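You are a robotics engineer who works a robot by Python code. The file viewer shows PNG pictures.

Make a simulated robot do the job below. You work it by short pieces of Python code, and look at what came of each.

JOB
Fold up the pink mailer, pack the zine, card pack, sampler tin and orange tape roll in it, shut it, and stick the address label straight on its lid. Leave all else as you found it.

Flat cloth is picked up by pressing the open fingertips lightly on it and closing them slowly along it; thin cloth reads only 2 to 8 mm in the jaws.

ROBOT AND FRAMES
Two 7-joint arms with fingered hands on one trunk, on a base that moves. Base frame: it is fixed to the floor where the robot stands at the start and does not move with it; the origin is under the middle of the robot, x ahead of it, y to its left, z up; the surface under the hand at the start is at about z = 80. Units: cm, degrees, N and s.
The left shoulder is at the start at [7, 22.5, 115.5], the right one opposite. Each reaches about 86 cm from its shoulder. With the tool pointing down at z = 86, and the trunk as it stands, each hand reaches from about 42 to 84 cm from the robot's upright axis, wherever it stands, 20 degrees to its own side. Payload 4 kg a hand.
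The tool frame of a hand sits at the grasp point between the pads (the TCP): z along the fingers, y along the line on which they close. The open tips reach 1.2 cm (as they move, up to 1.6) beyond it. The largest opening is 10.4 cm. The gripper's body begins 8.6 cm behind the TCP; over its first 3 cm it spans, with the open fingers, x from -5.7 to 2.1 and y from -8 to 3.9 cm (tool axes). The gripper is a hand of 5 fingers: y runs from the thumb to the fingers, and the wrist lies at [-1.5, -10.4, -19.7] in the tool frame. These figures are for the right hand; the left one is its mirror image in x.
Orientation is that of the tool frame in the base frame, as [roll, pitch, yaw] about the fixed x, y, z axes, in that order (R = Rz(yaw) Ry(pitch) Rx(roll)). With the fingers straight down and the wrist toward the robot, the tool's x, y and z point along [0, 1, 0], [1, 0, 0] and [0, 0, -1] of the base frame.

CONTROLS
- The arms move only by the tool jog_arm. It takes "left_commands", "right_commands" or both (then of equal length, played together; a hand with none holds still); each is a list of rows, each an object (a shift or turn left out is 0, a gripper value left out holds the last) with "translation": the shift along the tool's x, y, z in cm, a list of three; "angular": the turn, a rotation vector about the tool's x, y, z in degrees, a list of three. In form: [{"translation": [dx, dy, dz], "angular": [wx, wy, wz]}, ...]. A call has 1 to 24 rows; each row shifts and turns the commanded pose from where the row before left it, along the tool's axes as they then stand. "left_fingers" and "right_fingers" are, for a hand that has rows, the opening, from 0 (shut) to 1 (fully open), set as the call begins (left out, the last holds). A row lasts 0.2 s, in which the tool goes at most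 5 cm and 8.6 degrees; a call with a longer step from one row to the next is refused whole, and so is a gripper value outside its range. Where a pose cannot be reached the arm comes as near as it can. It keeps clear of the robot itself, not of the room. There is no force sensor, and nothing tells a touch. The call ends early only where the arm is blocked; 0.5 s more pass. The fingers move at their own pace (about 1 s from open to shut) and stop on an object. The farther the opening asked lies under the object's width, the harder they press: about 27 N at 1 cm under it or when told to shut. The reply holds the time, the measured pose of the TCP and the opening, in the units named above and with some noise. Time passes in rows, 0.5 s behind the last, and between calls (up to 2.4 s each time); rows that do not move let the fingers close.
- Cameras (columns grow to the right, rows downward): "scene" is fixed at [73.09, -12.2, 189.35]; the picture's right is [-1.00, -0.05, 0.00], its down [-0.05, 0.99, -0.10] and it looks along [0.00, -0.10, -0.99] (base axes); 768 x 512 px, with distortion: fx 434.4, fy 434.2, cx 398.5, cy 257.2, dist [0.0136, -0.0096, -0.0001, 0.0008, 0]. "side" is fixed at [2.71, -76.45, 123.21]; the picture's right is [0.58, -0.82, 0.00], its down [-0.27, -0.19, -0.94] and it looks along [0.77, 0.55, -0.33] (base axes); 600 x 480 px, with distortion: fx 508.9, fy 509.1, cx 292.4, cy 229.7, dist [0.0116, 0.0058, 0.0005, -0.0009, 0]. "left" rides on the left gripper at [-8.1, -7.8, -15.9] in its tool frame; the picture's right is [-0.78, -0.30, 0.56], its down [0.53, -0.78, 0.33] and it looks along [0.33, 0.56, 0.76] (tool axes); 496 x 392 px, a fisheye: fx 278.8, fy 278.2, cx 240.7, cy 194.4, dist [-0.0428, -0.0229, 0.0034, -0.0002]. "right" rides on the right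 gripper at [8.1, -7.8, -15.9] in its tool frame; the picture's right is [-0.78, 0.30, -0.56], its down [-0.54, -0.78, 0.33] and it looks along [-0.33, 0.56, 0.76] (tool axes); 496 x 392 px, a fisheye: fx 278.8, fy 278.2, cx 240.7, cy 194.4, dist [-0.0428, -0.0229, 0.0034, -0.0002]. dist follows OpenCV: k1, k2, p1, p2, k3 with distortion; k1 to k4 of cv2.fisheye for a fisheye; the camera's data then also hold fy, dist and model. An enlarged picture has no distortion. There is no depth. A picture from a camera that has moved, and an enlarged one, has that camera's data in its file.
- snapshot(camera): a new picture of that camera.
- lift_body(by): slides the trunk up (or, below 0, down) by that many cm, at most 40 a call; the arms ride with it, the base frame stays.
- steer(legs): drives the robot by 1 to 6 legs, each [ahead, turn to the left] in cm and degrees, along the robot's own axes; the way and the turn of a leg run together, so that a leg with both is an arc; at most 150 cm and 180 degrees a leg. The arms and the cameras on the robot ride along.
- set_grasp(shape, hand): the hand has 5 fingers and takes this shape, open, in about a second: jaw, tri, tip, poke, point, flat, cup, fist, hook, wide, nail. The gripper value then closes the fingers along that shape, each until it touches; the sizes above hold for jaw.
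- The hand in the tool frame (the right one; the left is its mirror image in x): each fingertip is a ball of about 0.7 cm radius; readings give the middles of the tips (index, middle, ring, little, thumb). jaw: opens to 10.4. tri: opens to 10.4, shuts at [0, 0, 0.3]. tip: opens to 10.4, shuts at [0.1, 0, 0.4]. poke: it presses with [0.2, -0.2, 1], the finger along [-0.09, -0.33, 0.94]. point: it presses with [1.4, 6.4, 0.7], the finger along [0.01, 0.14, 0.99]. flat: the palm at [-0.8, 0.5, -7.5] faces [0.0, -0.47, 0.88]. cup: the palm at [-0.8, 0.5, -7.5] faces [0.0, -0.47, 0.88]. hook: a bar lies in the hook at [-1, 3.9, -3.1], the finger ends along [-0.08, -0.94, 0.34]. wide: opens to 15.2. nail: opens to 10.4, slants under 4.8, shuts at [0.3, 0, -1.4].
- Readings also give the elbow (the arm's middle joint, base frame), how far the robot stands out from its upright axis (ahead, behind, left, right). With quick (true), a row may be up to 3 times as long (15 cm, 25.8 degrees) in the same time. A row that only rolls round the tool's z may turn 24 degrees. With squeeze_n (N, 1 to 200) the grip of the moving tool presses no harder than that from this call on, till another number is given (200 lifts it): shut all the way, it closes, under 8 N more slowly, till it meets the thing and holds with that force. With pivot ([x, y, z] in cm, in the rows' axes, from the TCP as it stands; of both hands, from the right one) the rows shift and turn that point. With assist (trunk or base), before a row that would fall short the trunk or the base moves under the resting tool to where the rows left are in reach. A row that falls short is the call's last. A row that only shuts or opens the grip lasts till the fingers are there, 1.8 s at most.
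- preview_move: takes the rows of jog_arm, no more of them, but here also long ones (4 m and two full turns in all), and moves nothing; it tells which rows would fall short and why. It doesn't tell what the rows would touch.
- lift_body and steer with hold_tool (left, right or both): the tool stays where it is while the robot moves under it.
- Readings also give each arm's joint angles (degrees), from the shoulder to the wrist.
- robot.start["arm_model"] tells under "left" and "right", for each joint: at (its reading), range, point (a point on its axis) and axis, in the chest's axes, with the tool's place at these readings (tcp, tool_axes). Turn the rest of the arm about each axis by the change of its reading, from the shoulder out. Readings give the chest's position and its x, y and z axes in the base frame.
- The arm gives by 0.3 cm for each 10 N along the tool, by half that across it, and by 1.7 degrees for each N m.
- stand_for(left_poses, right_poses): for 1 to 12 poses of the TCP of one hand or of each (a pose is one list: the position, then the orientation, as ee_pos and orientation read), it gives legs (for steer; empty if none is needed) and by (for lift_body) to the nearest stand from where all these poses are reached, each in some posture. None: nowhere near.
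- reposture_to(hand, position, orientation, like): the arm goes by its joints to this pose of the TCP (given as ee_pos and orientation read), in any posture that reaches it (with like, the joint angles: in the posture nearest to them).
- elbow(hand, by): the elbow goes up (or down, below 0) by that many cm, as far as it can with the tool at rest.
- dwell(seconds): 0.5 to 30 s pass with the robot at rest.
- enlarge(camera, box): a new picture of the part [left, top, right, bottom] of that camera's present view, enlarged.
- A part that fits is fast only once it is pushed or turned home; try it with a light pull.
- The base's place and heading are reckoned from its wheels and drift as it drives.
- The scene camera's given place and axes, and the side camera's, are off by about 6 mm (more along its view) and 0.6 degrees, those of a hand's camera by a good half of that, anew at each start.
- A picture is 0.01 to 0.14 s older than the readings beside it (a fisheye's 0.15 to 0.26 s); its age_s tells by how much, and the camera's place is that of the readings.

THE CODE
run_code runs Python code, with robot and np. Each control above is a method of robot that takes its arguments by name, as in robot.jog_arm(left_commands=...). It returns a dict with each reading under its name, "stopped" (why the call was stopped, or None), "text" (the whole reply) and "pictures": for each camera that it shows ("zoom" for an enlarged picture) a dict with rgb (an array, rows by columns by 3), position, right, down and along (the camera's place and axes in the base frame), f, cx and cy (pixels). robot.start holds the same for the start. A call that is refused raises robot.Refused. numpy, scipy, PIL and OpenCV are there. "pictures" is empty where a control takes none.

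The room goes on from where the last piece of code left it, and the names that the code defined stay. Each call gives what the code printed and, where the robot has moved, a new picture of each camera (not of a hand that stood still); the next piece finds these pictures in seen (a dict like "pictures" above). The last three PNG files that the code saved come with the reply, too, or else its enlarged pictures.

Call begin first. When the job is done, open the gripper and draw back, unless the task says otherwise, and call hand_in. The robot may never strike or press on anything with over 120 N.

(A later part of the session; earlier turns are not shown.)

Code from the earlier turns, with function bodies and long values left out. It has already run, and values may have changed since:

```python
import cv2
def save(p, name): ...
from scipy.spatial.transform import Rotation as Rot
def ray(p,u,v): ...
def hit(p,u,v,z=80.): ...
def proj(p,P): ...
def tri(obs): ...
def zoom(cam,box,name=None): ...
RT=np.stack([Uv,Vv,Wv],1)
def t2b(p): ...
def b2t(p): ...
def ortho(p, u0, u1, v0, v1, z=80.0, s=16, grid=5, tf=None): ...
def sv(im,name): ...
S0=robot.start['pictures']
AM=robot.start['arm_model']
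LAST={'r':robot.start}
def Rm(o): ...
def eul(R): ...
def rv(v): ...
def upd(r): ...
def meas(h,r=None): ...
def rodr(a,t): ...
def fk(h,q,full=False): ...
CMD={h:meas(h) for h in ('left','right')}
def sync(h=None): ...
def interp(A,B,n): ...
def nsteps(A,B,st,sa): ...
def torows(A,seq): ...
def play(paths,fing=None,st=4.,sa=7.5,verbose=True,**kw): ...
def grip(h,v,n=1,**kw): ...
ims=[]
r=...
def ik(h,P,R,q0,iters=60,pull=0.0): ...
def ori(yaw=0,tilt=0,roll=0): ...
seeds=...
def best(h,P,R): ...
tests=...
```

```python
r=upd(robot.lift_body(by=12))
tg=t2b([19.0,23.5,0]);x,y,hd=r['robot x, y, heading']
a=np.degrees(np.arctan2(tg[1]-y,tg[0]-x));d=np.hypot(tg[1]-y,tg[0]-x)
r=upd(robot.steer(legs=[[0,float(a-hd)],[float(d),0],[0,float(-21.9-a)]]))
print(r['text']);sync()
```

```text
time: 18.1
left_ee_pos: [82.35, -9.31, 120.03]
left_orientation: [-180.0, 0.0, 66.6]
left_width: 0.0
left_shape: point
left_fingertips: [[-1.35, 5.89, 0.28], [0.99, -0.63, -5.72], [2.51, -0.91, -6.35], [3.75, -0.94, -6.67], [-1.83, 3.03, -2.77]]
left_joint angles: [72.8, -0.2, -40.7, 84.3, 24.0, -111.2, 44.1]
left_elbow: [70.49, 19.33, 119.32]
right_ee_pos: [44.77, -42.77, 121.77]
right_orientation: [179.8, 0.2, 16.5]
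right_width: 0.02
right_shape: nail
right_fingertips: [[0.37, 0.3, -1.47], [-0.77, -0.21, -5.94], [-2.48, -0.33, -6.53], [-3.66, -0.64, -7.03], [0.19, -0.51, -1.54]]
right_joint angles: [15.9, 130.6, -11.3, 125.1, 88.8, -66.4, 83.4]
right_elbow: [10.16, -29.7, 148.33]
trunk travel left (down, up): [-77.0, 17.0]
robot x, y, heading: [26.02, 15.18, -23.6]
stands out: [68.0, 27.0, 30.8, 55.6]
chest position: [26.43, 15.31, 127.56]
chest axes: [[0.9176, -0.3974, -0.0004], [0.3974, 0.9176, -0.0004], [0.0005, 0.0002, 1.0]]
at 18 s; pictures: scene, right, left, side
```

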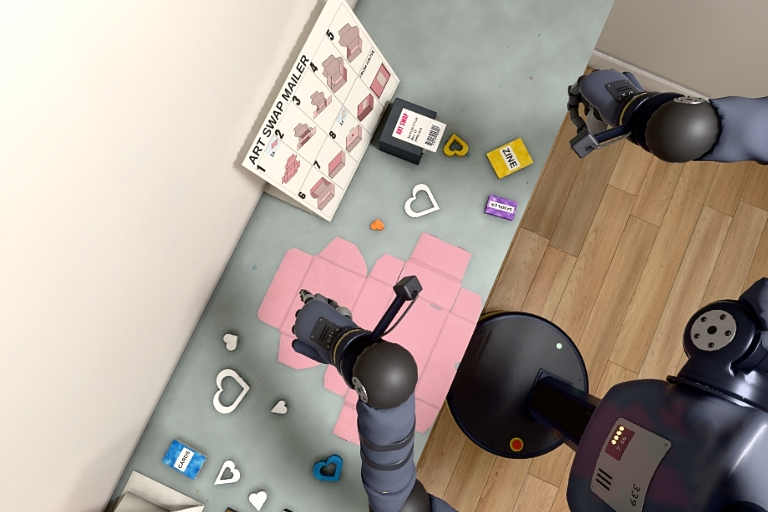

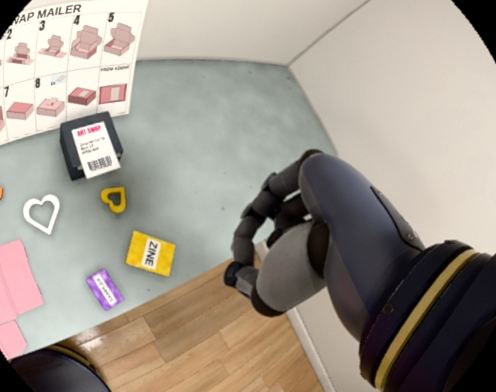

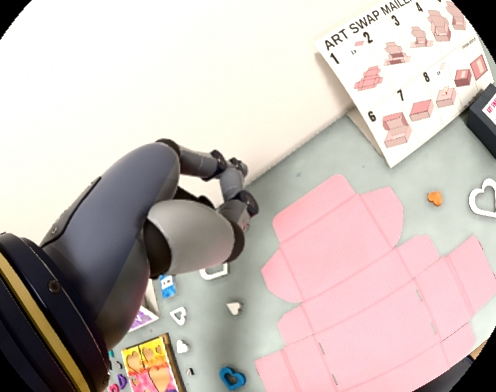

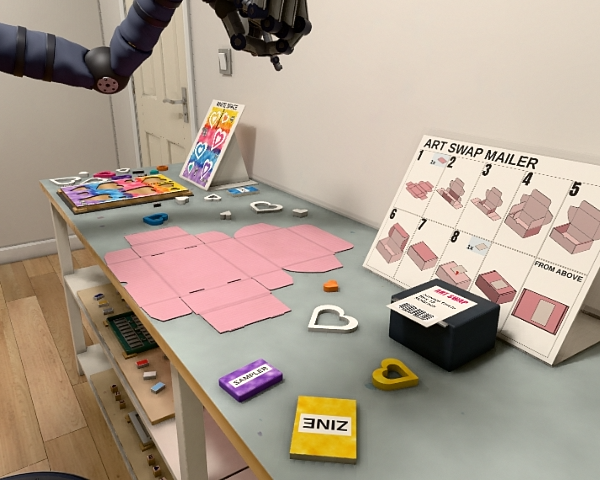

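```python
def chest(r=None):
    r=r or LAST['r']; return np.array(r['chest position']),np.array(r['chest axes']).T
def bestb(h,P,R):
    c,C=chest(); return best(h,C.T@(P-c),C.T@R)
def TP(p,yaw=0,tilt=0,roll=0): return (t2b(p),RT@ori(yaw,tilt,roll))
def repost(h,pose,like=None):
    if like is None:
        o=bestb(h,*pose); like=o[0]; print('like',o[0].round(0),'margin',round(o[2]))
    r=upd(robot.reposture_to(hand=h,position=[float(x) for x in pose[0]],orientation=[float(x) for x in eul(pose[1])],like=[float(x) for x in like]))
    sync(h); print(h,'q',r[h+'_joint angles'],'elbow(t)',b2t(r[h+'_elbow']),'err',b2t(meas(h)[0]-pose[0])); return r
r=repost('left',TP([66,58,104],-40))
r=repost('right',TP([62,-14,104],40))
```

```text
like [  9.  70.  -2. 114.  83. -69. -15.] margin 30
left q [9.1, 69.9, -2.4, 114.1, 83.5, -68.4, -15.1] elbow(t) [ 30.89  77.18 116.47] err [0.01 0.02 0.02]
like [ 32.  92. -41. 115. 102. -47. -24.] margin 29
right q [28.3, 91.4, -36.3, 114.4, 102.4, -47.5, -24.4] elbow(t) [ 26.06 -31.92 128.17] err [ 0.14 -0.04  0.07]
at 24 s; pictures: scene, right, left, side
```

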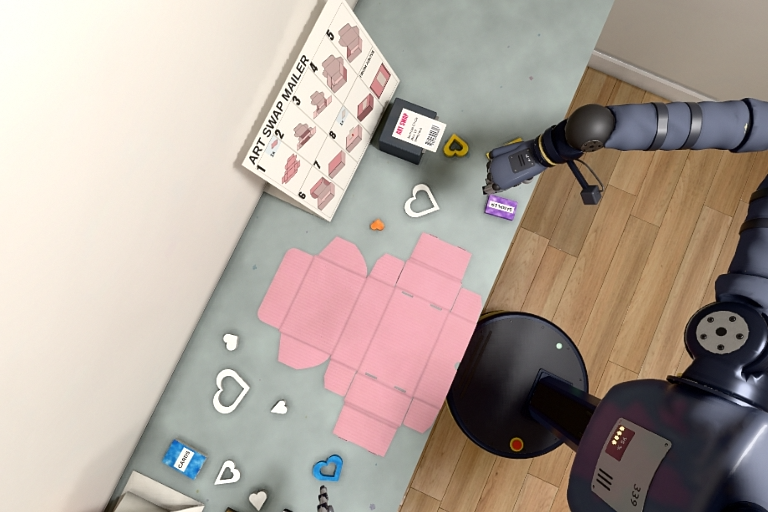

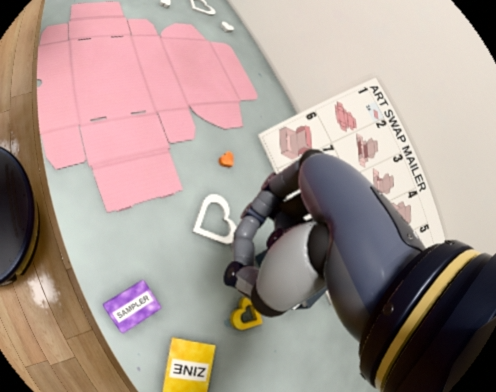

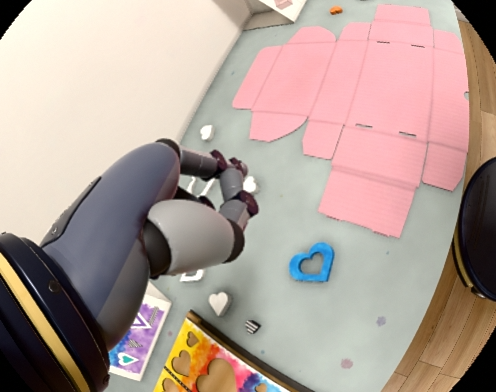

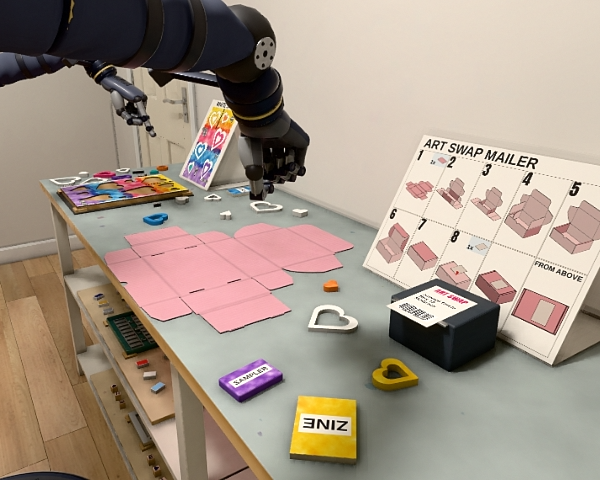

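```python
ZS=zoom('scene',[245,222,495,466])
tiles=[]
for x0 in (245,360):
    for y0 in (222,302,382):
        tiles.append(zoom('scene',[x0,y0,x0+135,y0+90]))
def mosaic(tiles,*a,**k):
    acc=None
    for p in tiles:
        im=ortho(p,*a,grid=0,**k).astype(float)
        q=dict(p);w=np.zeros(p['rgb'].shape,np.uint8);w[4:-4,4:-4]=255;q['rgb']=w
        m=(ortho(q,*a,grid=0,**k)>250).astype(float)
        acc=(im*m,m) if acc is None else (acc[0]+im*m,acc[1]+m)
    return (acc[0]/np.maximum(acc[1],1)).astype(np.uint8)
MO=mosaic(tiles,48,108,-6,54,z=80.2,s=40)
sv(MO[1150:2300,1500:2400],'a.png')
ZD=zoom('side',[90,205,350,345])
zoom('side',[195,290,300,340],'b.png')
VIEWS=[]
def addviews():
    for h in ('left','right'):
        r=robot.snapshot(camera=h); VIEWS.append((h,r['pictures'][h]))
addviews()
for L,R_ in [(TP([62,48,100],-10),TP([62,-1,100],10)),(TP([74,46,104],-70,10),TP([74,1,104],70,10)),(TP([58,42,98],-50,0,0),TP([58,5,98],50,0,0)),(TP([66,50,108],-45,-15,-15),TP([66,-3,108],45,-15,15))]:
    play({'left':[L],'right':[R_]}); upd(robot.dwell(seconds=0.6)); addviews()
sv(np.vstack([np.hstack([v[1]['rgb'] for v in VIEWS[0::2]]),np.hstack([v[1]['rgb'] for v in VIEWS[1::2]])])[::2,::2],'c.png')
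```

```text
left err(t) [-0.06 -0.06  0.09] rot [0.2 0.3 0.2] w 0.0
right err(t) [-0.02 -0.05 -0.05] rot [-0.3  0.2 -0.2] w 0.02
left err(t) [-0.08  0.05  0.03] rot [-0.1  0.1  0.2] w 0.0
right err(t) [-0.22 -0.1  -0.04] rot [ 0.1  0.1 -0.2] w 0.02
left err(t) [-0.18 -0.11  0.18] rot [-0.4 -0.1  0.4] w 0.0
right err(t) [-0.06 -0.03 -0.07] rot [-0.2 -0.3 -0.4] w 0.02
left err(t) [ 0.09  0.01 -0.11] rot [-0.1  0.1 -0.2] w 0.0
right err(t) [-0.28  0.13 -0.02] rot [-0.1 -0.  -0. ] w 0.02
at 33 s; pictures: scene, right, left, side, a.png, b.png, c.png
```

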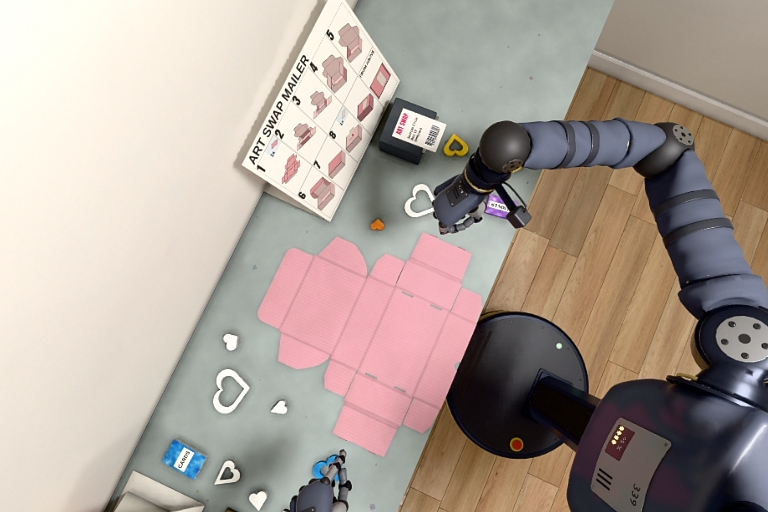

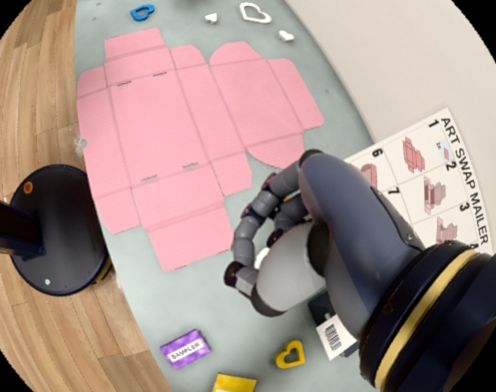

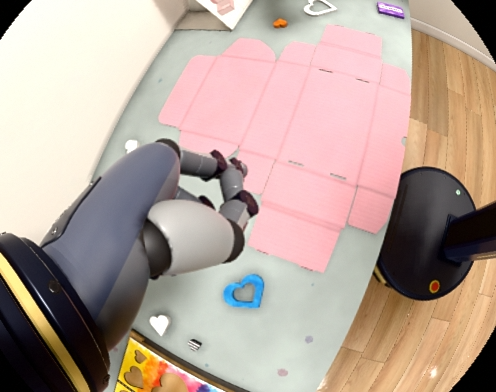

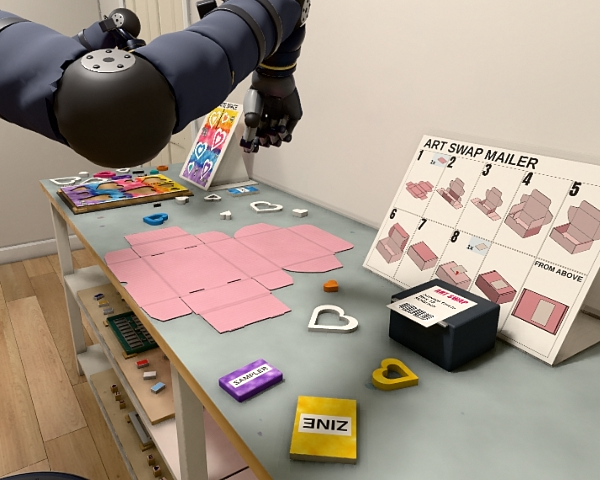

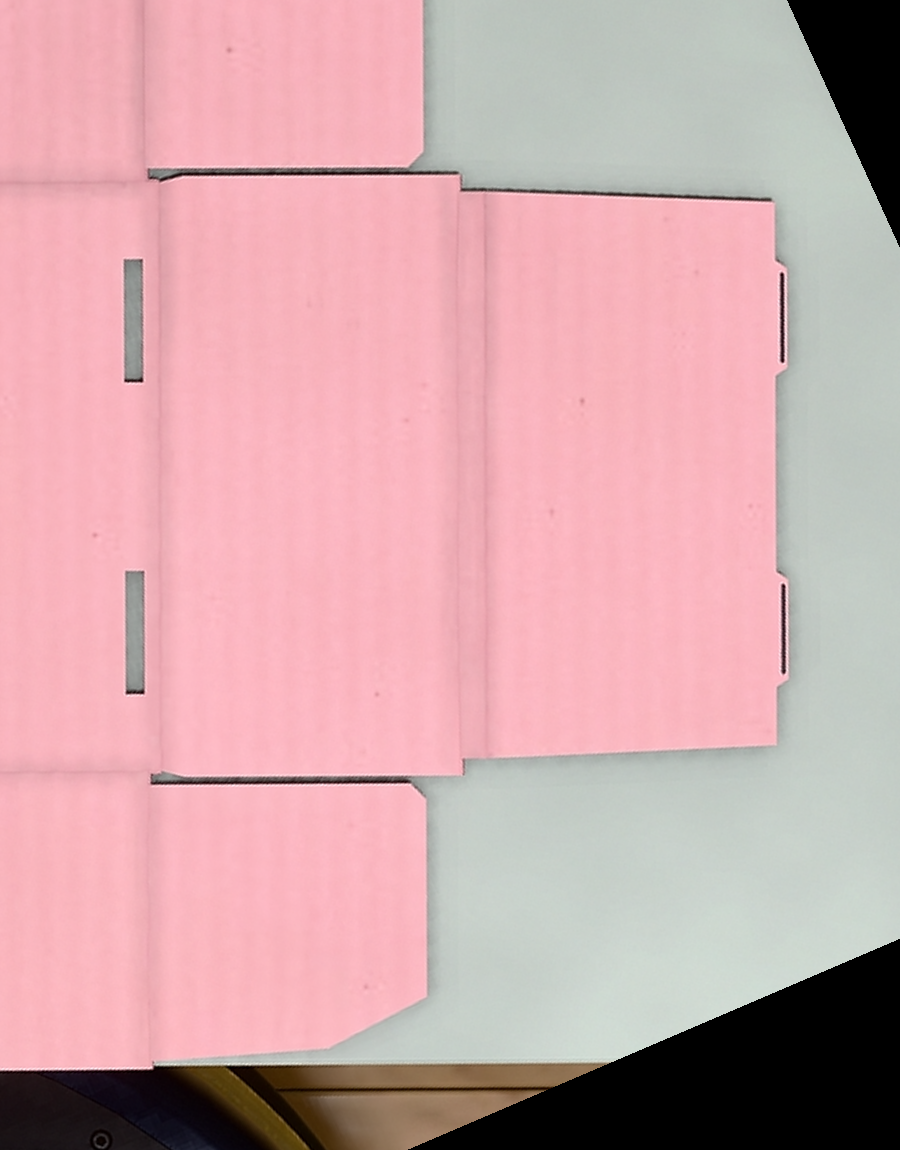

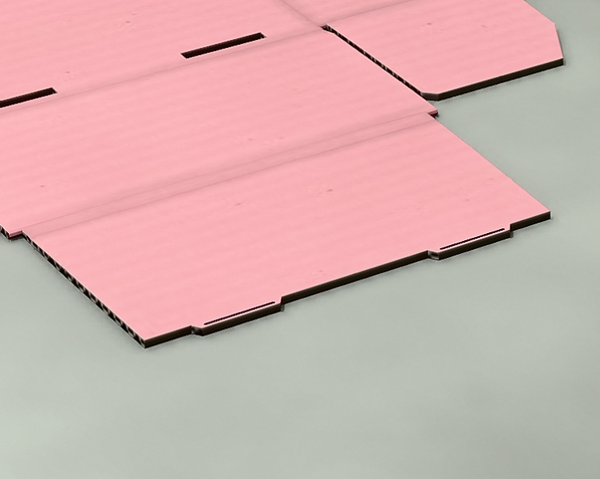

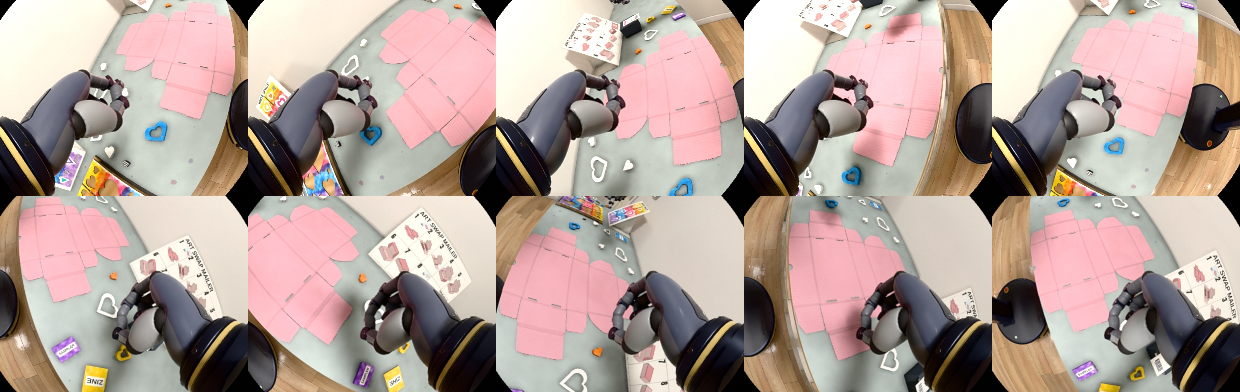

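```python
from scipy import ndimage as ndi
from scipy.optimize import least_squares
def pinkmask(im):
    f=im.astype(float);R,G,B=f[...,0],f[...,1],f[...,2]
    return (R-G>22)&(B-G>-4)&(R>120)
def bigcomp(m):
    l,n=ndi.label(m);s=ndi.sum(m,l,range(1,n+1));return l==(1+np.argmax(s))
m=bigcomp(pinkmask(MO)); m=ndi.binary_fill_holes(ndi.binary_closing(m,iterations=8))
c=max(cv2.findContours(m.astype(np.uint8),cv2.RETR_EXTERNAL,cv2.CHAIN_APPROX_NONE)[0],key=len)[:,0,:].astype(float)
OUT=np.stack([108-c[:,1]/40,54-c[:,0]/40],1)
ap=cv2.approxPolyDP(c.astype(np.float32),4,True)[:,0,:]
C0=np.array([67.25,24.05])
print((np.stack([108-ap[:,1]/40,54-ap[:,0]/40],1)-C0).round(2).tolist())
OUTs=OUT[::20]-C0
def sdf(im,up=1):
    if up>1: im=cv2.resize(im,None,fx=up,fy=up,interpolation=cv2.INTER_CUBIC)
    m=ndi.binary_fill_holes(ndi.binary_closing(bigcomp(pinkmask(im)),iterations=2*up))
    return (ndi.distance_transform_edt(~m)-ndi.distance_transform_edt(m))/up
def adj(p,x):
    q=dict(p);Rc=np.stack([p['right'],p['down'],p['along']],1);U_,_,V_=np.linalg.svd(Rc);Rc=U_@V_
    q['position']=np.array(p['position'])+Rc@x[:3];Rn=Rc@rv(x[3:6])
    q['right'],q['down'],q['along']=Rn.T;return q
ALL=VIEWS+[('scene',ZS),('side',ZD)]
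SD=[sdf(p['rgb'],3) for _,p in ALL]
CI={'left':0,'right':1,'scene':2,'side':3}
def blankpts(x):
    a=np.radians(x[3]);Rz=np.array([[np.cos(a),-np.sin(a)],[np.sin(a),np.cos(a)]])
    return t2b(np.c_[OUTs@Rz.T*(1+x[4]/100)+C0+x[:2],np.full(len(OUTs),80.2+x[2])])
def samp(S,q): return ndi.map_coordinates(S,[(q[:,1]+.5)*3-.5,(q[:,0]+.5)*3-.5],order=1,mode='nearest')
def resid(x,W):
    P=blankpts(x);out=[]
    for i,(n,p) in enumerate(ALL):
        q=adj(p,x[5+6*CI[n]:11+6*CI[n]]); 
        if n in('left','right'): q=adj(q,x[33+6*i:39+6*i])
        d=samp(SD[i],proj(q,P))-x[29+CI[n]]
        out.append(d*W[i]*0.3)
    out.append(x[5:17]/np.tile([.3,.3,.3,.35,.35,.35],2));out.append(x[17:29]/np.tile([.6,.6,1.0,.6,.6,.6],2));out.append(x[29:33]/0.5)
    out.append(x[33:]/np.tile([.06,.06,.06,.15,.15,.15],len(VIEWS)))
    return np.concatenate(out)
x=np.zeros(33+6*len(VIEWS))
for thr in (14,8,4,2,1.2):
    P=blankpts(x);W=[]
    for i,(n,p) in enumerate(ALL):
        q=proj(adj(p,x[5+6*CI[n]:11+6*CI[n]]),P);H_,W_=p['rgb'].shape[:2]
        d=samp(SD[i],q)
        W.append(((np.abs(d)<(thr if thr>2 else 2.5))&(q[:,0]>3)&(q[:,0]<W_-4)&(q[:,1]>3)&(q[:,1]<H_-4)).astype(float))
    s=least_squares(resid,x,args=(W,),diff_step=None,x_scale=1.0,loss='soft_l1',f_scale=1.0,max_nfev=15);x=s.x
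    print(thr,x[:5],[int(w.sum()) for w in W],np.sqrt(np.mean(s.fun**2))/0.3)
print(x[5:29].reshape(4,6),x[29:33])
XC=x.copy()
```

```text
[[36.05, -8.47], [36.22, -7.63], [36.2, 7.95], [36.03, 8.8], [35.6, 9.45], [34.8, 10.0], [34.05, 10.15], [29.6, 10.12], [29.28, 10.65], [28.78, 10.67], [28.55, 10.9], [26.28, 17.15], [21.12, 17.1], [19.3, 16.0], [17.1, 14.25], [15.8, 12.7], [15.28, 11.37], [15.05, 11.15], [14.6, 11.73], [14.32, 15.8], [13.03, 18.28], [8.1, 18.25], [7.7, 17.9], [7.47, 18.12], [7.47, 19.15], [7.05, 19.4], [6.7, 27.08], [5.32, 27.08], [5.03, 27.37], [2.57, 27.35], [2.28, 27.05], [-2.47, 27.03], [-2.78, 27.32], [-5.17, 27.32], [-5.58, 27.0], [-6.88, 27.0], [-7.15, 19.35], [-7.58, 19.08], [-7.58, 18.03], [-7.8, 17.8], [-8.22, 18.17], [-13.12, 18.12], [-14.38, 15.7], [-14.65, 11.32], [-14.83, 11.15], [-14.8, 1.03], [-14.28, 0.87], [-13.85, 0.45], [-13.72, 0.03], [-13.88, -0.65], [-14.8, -1.28], [-14.72, -11.33], [-14.5, -11.55], [-14.2, -15.75], [-12.88, -18.22], [-7.97, -18.2], [-7.6, -17.85], [-7.38, -18.08], [-7.38, -19.08], [-6.95, -19.38], [-6.53, -26.97], [-5.22, -26.97], [-4.95, -27.25], [-2.55, -27.25], [-2.2, -26.95], [2.55, -26.92], [2.85, -27.22], [5.2, -27.22], [5.57, -26.92], [6.93, -26.9], [7.22, -19.3], [7.65, -19.02], [7.62, -18.0], [7.85, -17.77], [8.25, -18.13], [13.2, -18.08], [14.45, -15.63], [14.7, -11.5], [15.12, -11.0], [15.38, -11.25], [15.88, -12.5], [16.95, -13.83], [19.25, -15.68], [21.12, -16.8], [26.35, -16.88], [28.6, -10.65], [28.85, -10.38], [29.28, -10.4], [29.68, -9.83], [34.03, -9.83], [34.8, -9.68], [35.57, -9.18]]
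14 [-1.15 -0.48 -0.06  0.06 -0.49] [414, 382, 339, 320, 360, 362, 319, 307, 391, 414, 414, 403] 0.962152799173565
8 [-1.16 -0.49 -0.06  0.06 -0.58] [414, 391, 328, 317, 357, 359, 317, 305, 391, 414, 414, 404] 0.7823964342508986
4 [-1.15 -0.51 -0.05  0.05 -0.61] [414, 389, 327, 317, 352, 354, 313, 302, 383, 410, 414, 404] 0.5863686345165311
2 [-1.15 -0.51 -0.05  0.05 -0.61] [413, 388, 323, 314, 349, 348, 309, 297, 376, 402, 414, 402] 0.4982386674464847
1.2 [-1.15 -0.51 -0.05  0.04 -0.63] [413, 388, 323, 314, 349, 349, 309, 297, 376, 401, 414, 402] 0.49657811877919594
[[-0.01  0.25  0.68 -0.21 -0.08 -0.08]
 [ 0.21 -0.25 -0.38  0.03 -0.17 -0.27]
 [ 0.62  0.08  0.6  -0.04  0.34 -0.08]
 [-0.54  0.36  0.32 -0.15  0.03  0.22]] [-0.7  -0.71 -0.5  -0.44]
at 33 s; pictures: none, as the robot has not moved
```

```python
CAL={n:XC[5+6*i:11+6*i].copy() for n,i in CI.items()}
BX={'c':t2b([66.15,23.58,79.95]),'yaw':-21.9+0.3}
def RB(): return rv([0,0,BX['yaw']])
def x2b(p): return np.array(p,float)@RB().T+BX['c']
def b2x(p): return (np.array(p,float)-BX['c'])@RB()
def BP(p,yaw=0,tilt=0,roll=0,at=(0,0,0)):
    R=RB()@ori(yaw,tilt,roll); return (x2b(p)-R@np.array(at,float),R)
def tips(h,r=None):
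    r=r or LAST['r'];p,R=meas(h,r);return b2x(np.array(r[h+'_fingertips'])@R.T+p)
def snap(cam): return adj(robot.snapshot(camera=cam)['pictures'][cam],CAL[cam])
def zm(cam,box): return adj(zoom(cam,box),CAL[cam])
FIX={c:adj(S0[c],CAL[c]) for c in('scene','side')}
def look(cam,c,size):
    """enlarged view about box-frame point c, size cm wide"""
    p=FIX[cam] if cam in FIX else snap(cam)
    q=proj(p,x2b(c))[0];d=np.linalg.norm(x2b(c)-p['position']);w=size/d*p['f']/2
    H_,W_=p['rgb'].shape[:2];h=w*H_/W_
    w=min(w,W_/2);h=min(h,H_/2)
    cx=np.clip(q[0],w,W_-w);cy=np.clip(q[1],h,H_-h)
    return zm(cam,[cx-w,cy-h,cx+w,cy+h])
ANG=dict(F=0,B=0,FR=0,FL=0,BR=0,BL=0,R1=0,R2=0,R3=0,L1=0,L2=0,L3=0,lid=0,T=0,DR=0,DL=0)
def panels(A=None):
    A={**ANG,**(A or {})};out={}
    def hinge(T,pt,dirn,ang):
        d=np.array([dirn[0],dirn[1],0.]);ax=np.cross(d,[0,0,1.]);R=rv(ax*ang);p=np.array([pt[0],pt[1],0.1])
        M=np.eye(4);M[:3,:3]=R;M[:3,3]=p-R@p;return T@M
    def add(n,T,pts): 
        P=np.c_[np.array(pts,float),np.full(len(pts),0.1),np.ones(len(pts))];out[n]=(P@T.T)[:,:3]
    I=np.eye(4);add('base',I,[(-7.3,-11.45),(-7.3,11.45),(7.3,11.45),(7.3,-11.45)])
    TF=hinge(I,(-7.3,0),(-1,0),A['F']);add('F',TF,[(-7.3,-11.2),(-14.7,-11.2),(-14.7,11.2),(-7.3,11.2)])
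    TB=hinge(I,(7.3,0),(1,0),A['B']);add('B',TB,[(7.3,-11.2),(14.9,-11.2),(14.9,11.2),(7.3,11.2)])
    TL=hinge(TB,(14.9,0),(1,0),A['lid']);add('lid',TL,[(14.9,-10.4),(29.1,-10.4),(29.1,10.4),(14.9,10.4)])
    TT=hinge(TL,(29.1,0),(1,0),A['T']);add('T',TT,[(29.1,-9.9),(34,-9.9),(35.4,-9.3),(35.95,-7.8),(35.95,7.8),(35.4,9.3),(34,9.9),(29.1,9.9)])
    for s,n in((-1,'R'),(1,'L')):
        add('F'+n,hinge(TF,(0,s*11.2),(0,s),A['F'+n]),[(-7.6,s*11.2),(-7.6,s*18.08),(-12.95,s*18.08),(-14.25,s*15.6),(-14.55,s*11.2)])
        add('B'+n,hinge(TB,(0,s*11.2),(0,s),A['B'+n]),[(7.6,s*11.2),(7.6,s*18.08),(12.95,s*18.08),(14.25,s*15.6),(14.55,s*11.2)])
        add('D'+n,hinge(TL,(0,s*10.4),(0,s),A['D'+n]),[(15.15,s*10.4),(15.2,s*11.2),(15.7,s*12.5),(16.9,s*13.95),(19.1,s*15.75),(20.95,s*16.85),(26.1,s*16.9),(28.5,s*10.4)])
        T1=hinge(I,(0,s*11.45),(0,s),A[n+'1']);add(n+'1',T1,[(-7.45,s*11.45),(-7.45,s*18.98),(7.45,s*18.98),(7.45,s*11.45)])
        T2=hinge(T1,(0,s*18.98),(0,s),A[n+'2']);add(n+'2',T2,[(-7.05,s*18.98),(-7.05,s*19.62),(7.05,s*19.62),(7.05,s*18.98)])
        T3=hinge(T2,(0,s*19.62),(0,s),A[n+'3']);add(n+'3',T3,[(-7.05,s*19.62),(-6.75,s*26.82),(6.75,s*26.82),(7.05,s*19.62)])
        for k in(-1,1): add('slot%s%d'%(n,k),I,[(k*2.35,s*10.6),(k*2.35,s*11.05),(k*5.38,s*11.05),(k*5.38,s*10.6)])
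    return out
def overlay(p,A=None,pts=None,col=(0,90,255),only=None,sc=1):
    im=np.ascontiguousarray(p['rgb']).copy()
    if sc!=1: im=cv2.resize(im,None,fx=sc,fy=sc,interpolation=cv2.INTER_CUBIC)
    for n,P in panels(A).items():
        if only is not None and n not in only: continue
        Q=np.concatenate([np.linspace(P[i],P[(i+1)%len(P)],8) for i in range(len(P))])
        q=(proj(p,x2b(Q))+.5)*sc-.5
        if np.abs(q).max()<5000: cv2.polylines(im,[np.round(q*16).astype(np.int32)],True,col,1,cv2.LINE_AA,4)
    if pts is not None:
        for q in (proj(p,x2b(pts))+.5)*sc-.5: cv2.drawMarker(im,(int(round(q[0])),int(round(q[1]))),(0,255,0),cv2.MARKER_CROSS,9,1)
    return im
def hcat(ims):
    H_=max(i.shape[0] for i in ims);return np.hstack([np.pad(i,((0,H_-i.shape[0]),(0,0),(0,0))) for i in ims])
sv(overlay(adj(ZS,CAL['scene'])),'a.png')
upd(robot.set_grasp(shape='tip',hand='left'))
play({'left':[BP([1.5,5,12],-90)],'right':[BP([-8,-22,18],30,10)]},fing={'left':0.7,'right':0.45})
print(LAST['r']['left_fingertips'])
for z in (3,1.8,1.5,1.3,1.1,0.9,0.7,0.5,0.3):
    r=play({'left':[BP([1.5,5,z],-90)]},verbose=False);t=tips('left')
    print(z,b2x(meas('left')[0]),t[0],t[4],r['left_width'])
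```

```text
left err(t) [-0.08 -0.1   0.26] rot [-0.1  0.1  0. ] w 7.07
right err(t) [-0.04 -0.15  0.03] rot [-0.   0.1 -0.2] w 4.66
[[0.06, 4.32, 0.41], [0.92, -0.38, -4.75], [2.46, -0.63, -5.54], [3.59, -0.76, -6.22], [-0.09, -4.4, 0.28]]
3 [1.5  4.85 2.95] [1.56 0.53 2.55] [1.41 9.25 2.66] 7.07
1.8 [1.37 4.81 1.81] [1.43 0.49 1.41] [1.28 9.21 1.52] 7.07
1.5 [1.33 4.84 1.5 ] [1.39 0.52 1.1 ] [1.24 9.24 1.21] 7.07
1.3 [1.49 4.78 1.51] [1.55 0.46 1.11] [1.4  9.18 1.21] 7.1
1.1 [1.51 4.76 1.49] [1.57 0.43 1.1 ] [1.43 9.15 1.19] 7.05
0.9 [1.48 4.77 1.44] [1.5  0.47 1.13] [1.46 9.23 1.1 ] 7.53
0.7 [1.46 4.76 1.49] [1.46 0.69 1.11] [1.35 9.06 1.12] 6.97
0.5 [1.5  4.74 1.48] [1.38 0.49 1.13] [1.39 9.05 1.11] 6.85
0.3 [1.52 4.69 1.47] [1.34 0.64 1.13] [1.35 9.04 1.11] 6.82
at 43 s; pictures: scene, right, left, side, a.png
```

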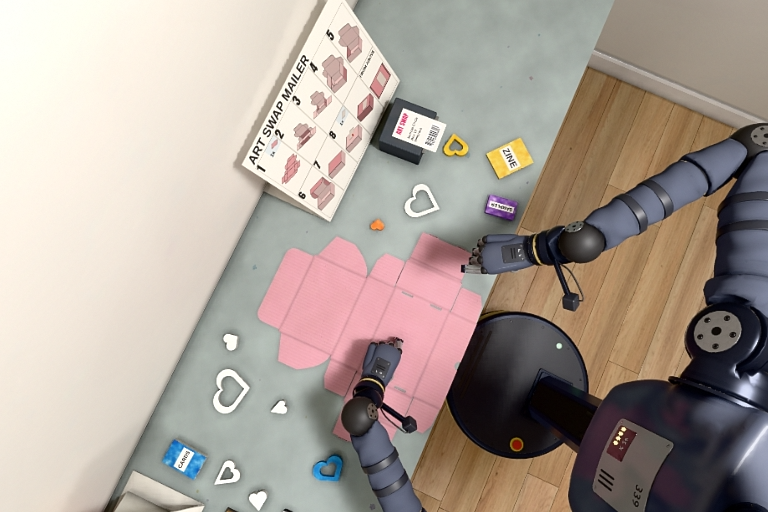

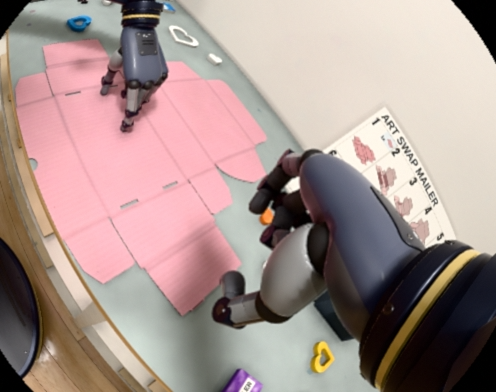

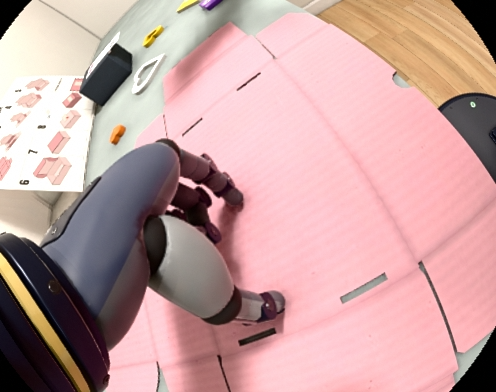

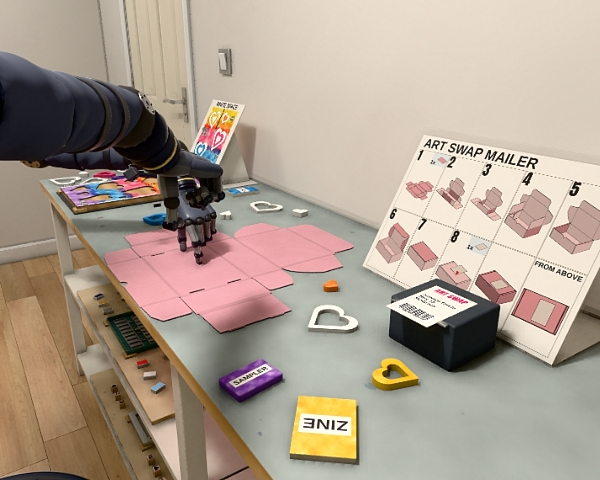

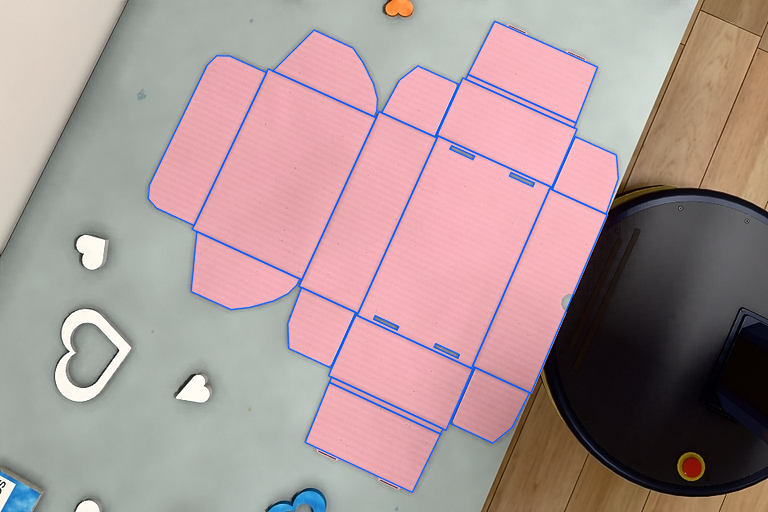

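```python
play({'left':[BP([1.5,5,1.2],-90)]},verbose=False)
play({'left':[BP([-0.7,5,1.2],-90)]},st=0.5)
def fitpose(p,names,A=None,thr=(12,6,3,2),quiet=False):
    """fit box x,y,yaw on pink outline of the given panels"""
    S=sdf(p['rgb'],3);Q=[]
    pn=panels(A)
    for n in names:
        P=pn[n]
        for i in range(len(P)):
            a,b=P[i],P[(i+1)%len(P)];k=max(2,int(np.linalg.norm(b-a)/0.4));Q.append(np.linspace(a,b,k))
    Q=np.concatenate(Q);x=np.zeros(3)
    f=lambda x:samp(S,proj(p,x2b(Q@rv([0,0,x[2]]).T+[x[0],x[1],0])))+0.4
    for t in thr:
        w=np.abs(f(x))<t
        x=least_squares(lambda x:f(x)*w,x,loss='soft_l1',f_scale=0.7,diff_step=None).x
    if not quiet: print('fit',x,int(w.sum()),len(w),np.sqrt(np.mean(f(x)[w]**2)).round(2))
    return x
def shiftbox(x): BX['c']=x2b([x[0],x[1],0]);BX['yaw']+=x[2]
shiftbox([-2.1,0,0])
p=zm('scene',[245,222,505,470])
x=fitpose(p,['T','DR','DL','R3','BR','FR','F']);shiftbox(x)
print(b2t(BX['c']),BX['yaw'])
sv(overlay(p,pts=tips('left')),'a.png')
```

```text
left err(t) [ 0.1  -0.08  0.42] rot [-0.   0.   0.1] w 7.04
fit [ 2.09 -0.02  0.03] 359 670 0.55
[66.14 23.56 79.95] -21.569847083846085
at 45 s; pictures: scene, left, side, a.png
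```

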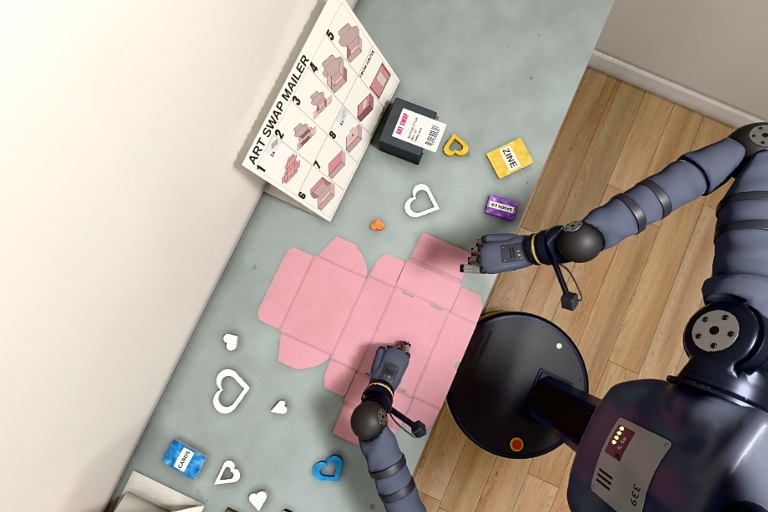

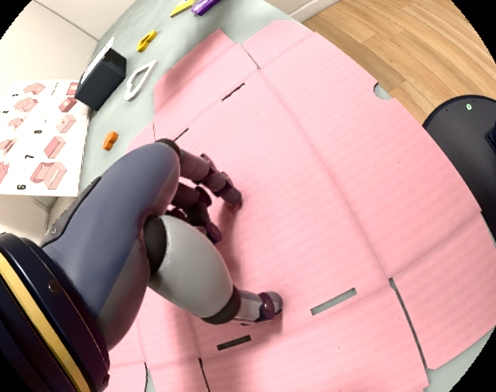

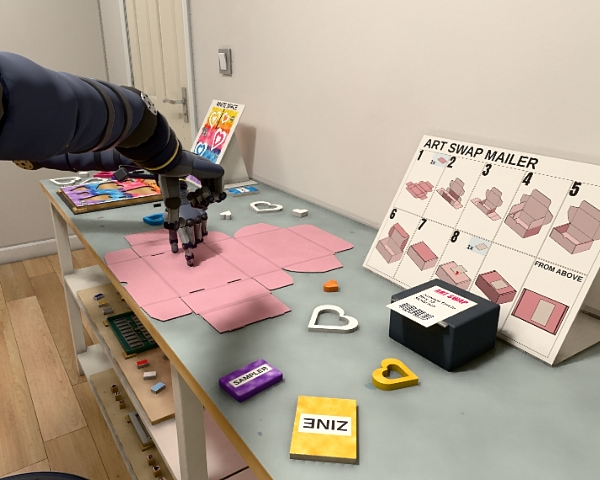

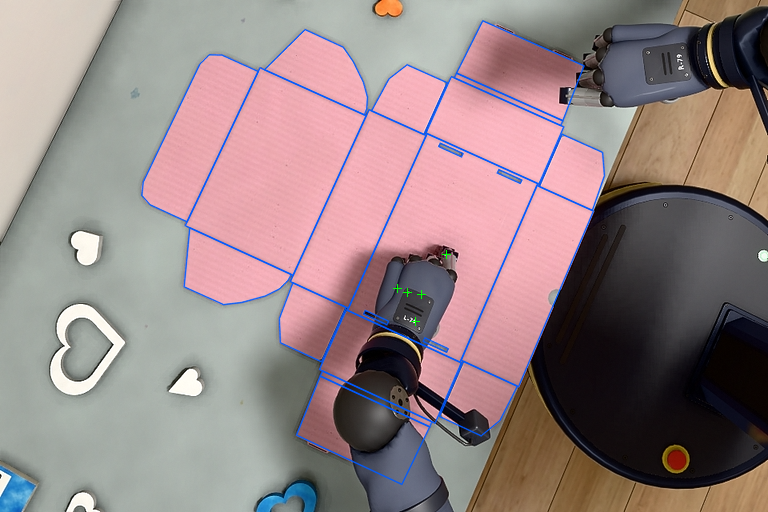

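```python
play({'left':[BP([-0.7,5,8],-90)]},verbose=False)
upd(robot.set_grasp(shape='nail',hand='left'))
IDX=(0.0,3.05,-1.42);THB=(0.0,-3.08,-1.42)
play({'left':[BP([10.5,23,4],-10,-8,at=IDX)],'right':[BP([10.5,-23,4],10,-8,at=IDX)]},fing={'left':0.45,'right':0.45})
print(LAST['r']['left_fingertips'],LAST['r']['right_fingertips'],LAST['r']['left_joint angles'],LAST['r']['right_joint angles'])
def tp(h,at):
    p,R=meas(h);return b2x(p+R@np.array(at))
for z in (1.8,1.4,1.2,1.0,0.85,0.7):
    r=play({'left':[BP([10.5,23,z],-10,-8,at=IDX)],'right':[BP([10.5,-23,z],10,-8,at=IDX)]},verbose=False)
    print(z,tp('left',IDX),tips('left')[0],tp('right',IDX),tips('right')[0])
sv(look('side',[9,-22,1.5],12)['rgb'],'a.png')
```

```text
left err(t) [ 0.15 -0.04 -0.16] rot [-0.3  0.3  0.4] w 4.66
right err(t) [-0.08 -0.06 -0.09] rot [ 0.2 -0.   0.2] w 4.66
[[-0.09, 3.01, -1.36], [0.88, -0.42, -4.7], [2.51, -0.68, -5.5], [3.62, -0.76, -6.28], [-0.13, -3.06, -1.36]] [[0.08, 3.09, -1.46], [-0.82, -0.43, -4.73], [-2.45, -0.66, -5.57], [-3.56, -0.81, -6.21], [0.08, -3.12, -1.48]] [21.1, 34.0, -30.2, 94.0, 29.9, -68.5, 20.8] [35.5, 41.8, -53.3, 91.0, 38.5, -59.6, 30.1]
1.8 [10.46 22.88  1.8 ] [10.39 22.8   1.74] [ 10.32 -23.07   1.85] [ 10.35 -22.99   1.89]
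1.4 [10.46 23.    1.39] [10.4  22.92  1.33] [ 10.47 -23.08   1.4 ] [ 10.5  -23.     1.44]
1.2 [10.53 22.91  1.25] [10.47 22.83  1.19] [ 10.54 -23.17   1.2 ] [ 10.57 -23.09   1.24]
1.0 [10.64 23.12  1.  ] [10.58 23.04  0.94] [ 10.37 -23.     0.89] [ 10.4  -22.91   0.93]
0.85 [10.59 23.08  0.73] [10.53 23.    0.67] [ 10.43 -23.03   0.76] [ 10.46 -22.94   0.79]
0.7 [10.43 22.84  0.69] [10.43 22.75  0.69] [ 10.43 -23.01   0.74] [ 10.46 -22.92   0.77]
at 54 s; pictures: scene, right, left, side, a.png
```

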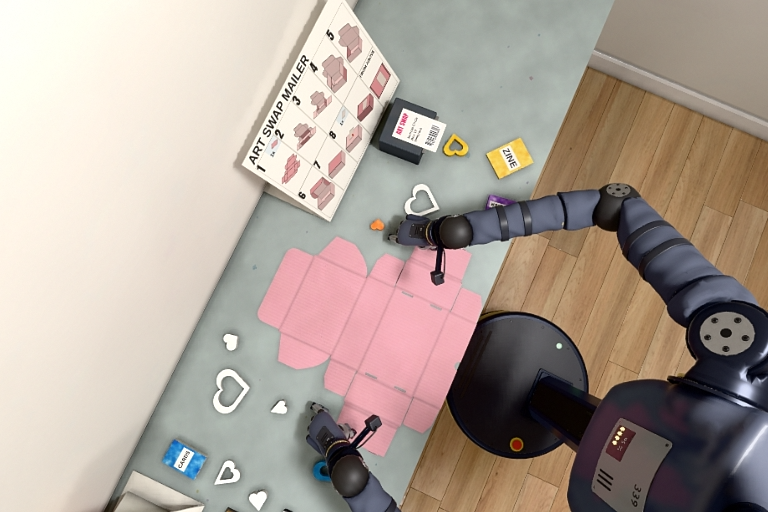

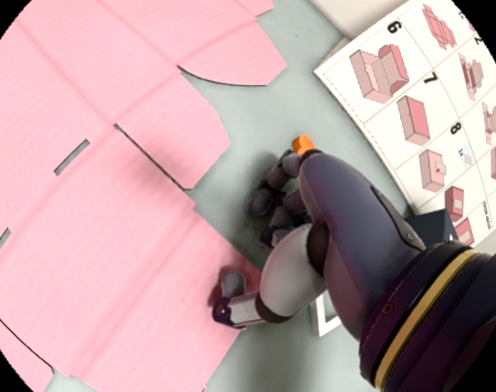

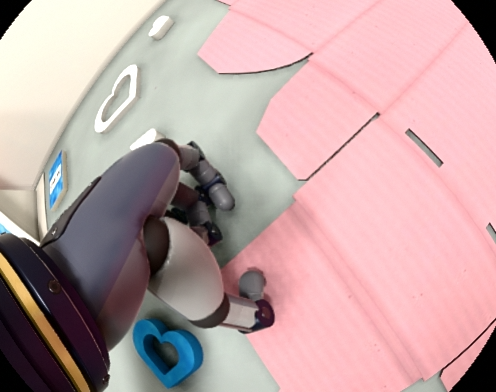

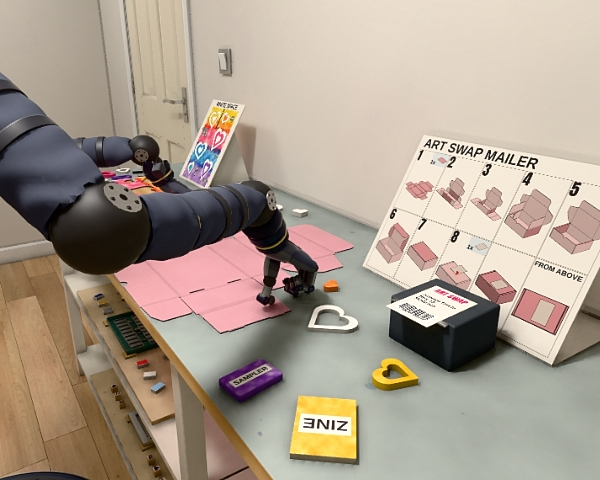

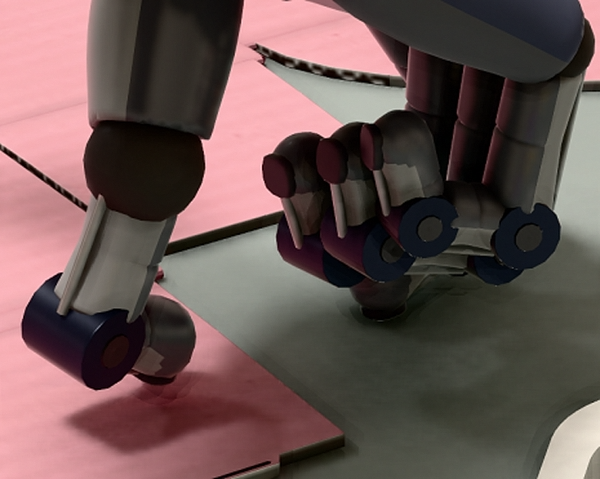

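```python
def both(f,*a,**k): 
    return play({'left':[f(1,*a)],'right':[f(-1,*a)]},**k)
f=lambda s,X,z:BP([X,23*s,z],-10*s,-8,at=IDX)
for X,z in ((10.5,0.52),(8.0,0.52),(7.0,0.52),(5.2,0.52)):
    both(f,X,z,verbose=False,st=0.5)
    print(X,z,tips('left')[0],tips('right')[0])
    if X==7.0: sv(look('side',[7,-22,1],9)['rgb'],'b.png')
sv(look('side',[5,-22,1],9)['rgb'],'a.png')
shiftbox([-2.0,0,0])
p=zm('scene',[245,222,505,470])
x=fitpose(p,['T','DR','DL','BR','FR','F']);shiftbox(x)
print(b2t(BX['c']),BX['yaw'])
sv(overlay(p),'c.png')
```

```text
10.5 0.52 [10.41 22.97  0.74] [ 10.47 -22.79   0.85]
8.0 0.52 [ 8.09 22.75  0.71] [  8.14 -22.83   0.72]
7.0 0.52 [ 7.1  22.69  0.85] [  6.87 -22.96   0.82]
5.2 0.52 [ 5.41 22.66  0.92] [  5.27 -22.9    0.88]
fit [-0.06 -0.05  0.17] 296 566 0.54
[64.08 23.49 79.95] -21.398741530905568
at 58 s; pictures: scene, right, left, side, b.png, a.png, c.png
```

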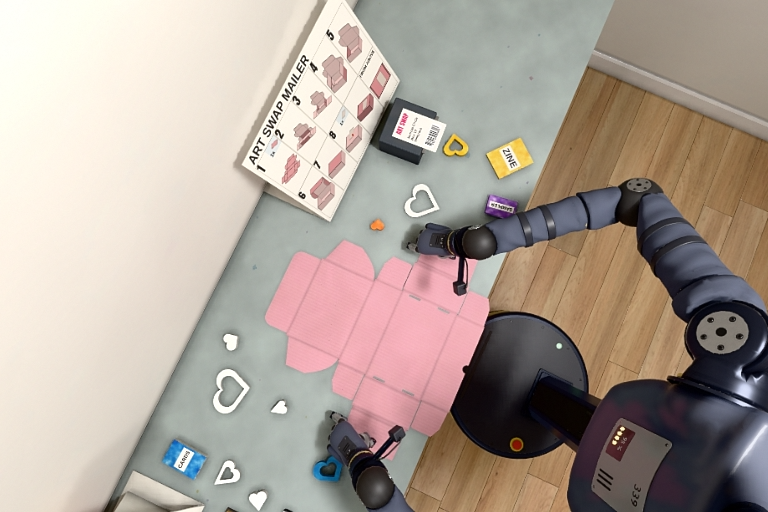

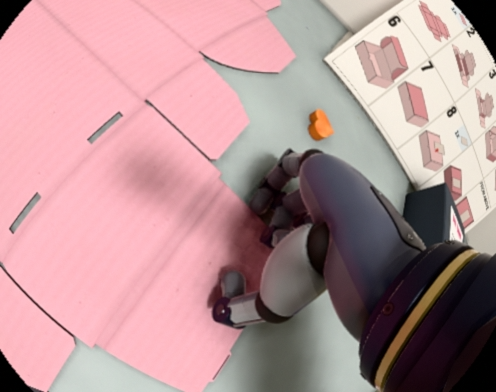

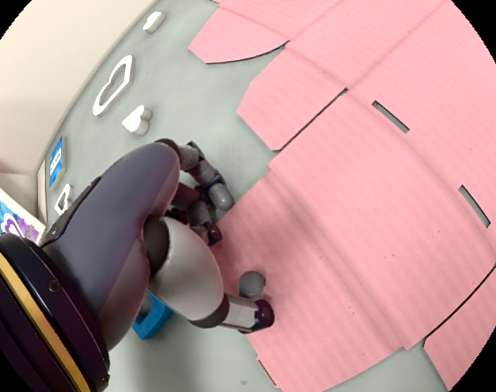

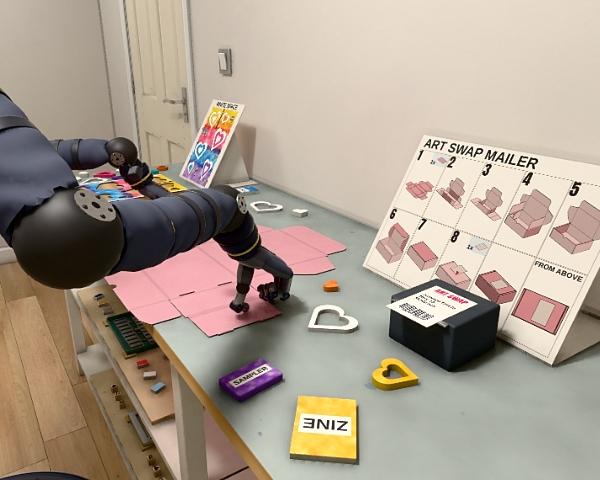

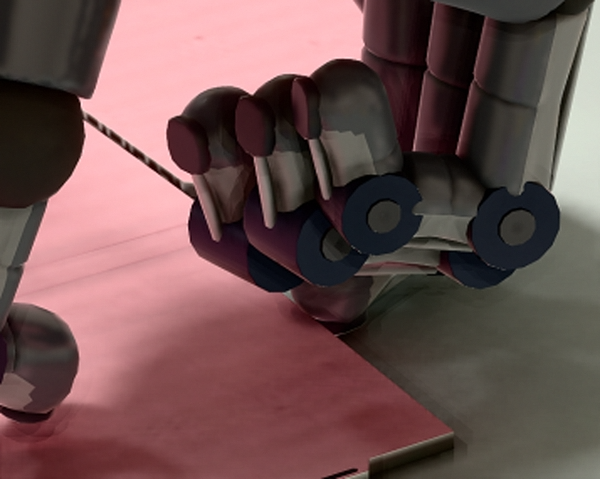

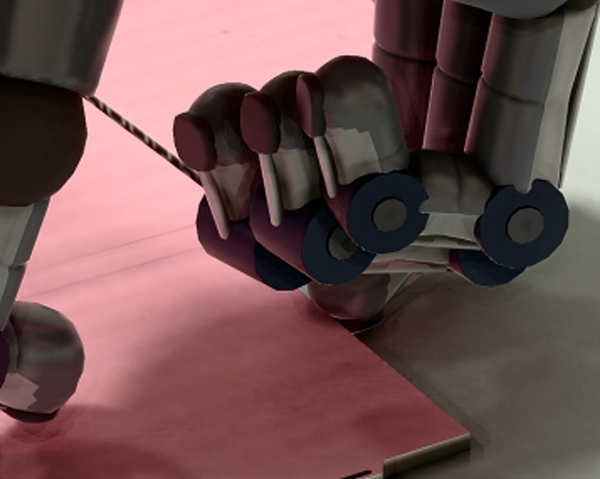

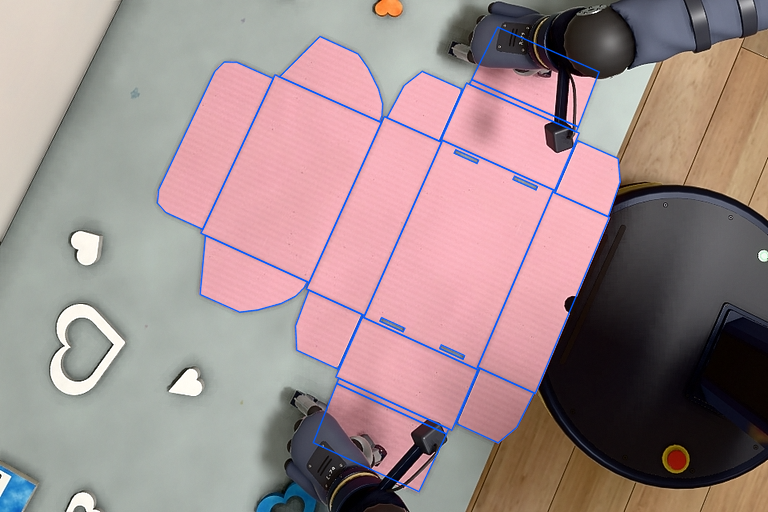

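```python
def rel(d,hs=('left','right'),**k):
    return play({h:[(CMD[h][0]+RB()@np.array(d,float),CMD[h][1])] for h in hs},**k)
rel([0,0,1.6],st=0.4)
print(tips('left')[0],tips('right')[0])
sv(look('side',[5,-22,1],12)['rgb'],'a.png')
sv(hcat([look('left',[7,21,1],12)['rgb'],look('right',[7,-21,1],12)['rgb']]),'b.png')
```

```text
left err(t) [ 0.15 -0.12  0.08] rot [-0.2  0.1  0.3] w 4.86
right err(t) [-0.03  0.01 -0.09] rot [ 0.1 -0.2 -0. ] w 4.67
[ 7.51 22.75  2.18] [  7.2  -22.88   2.08]
at 59 s; pictures: scene, right, left, side, a.png, b.png
```

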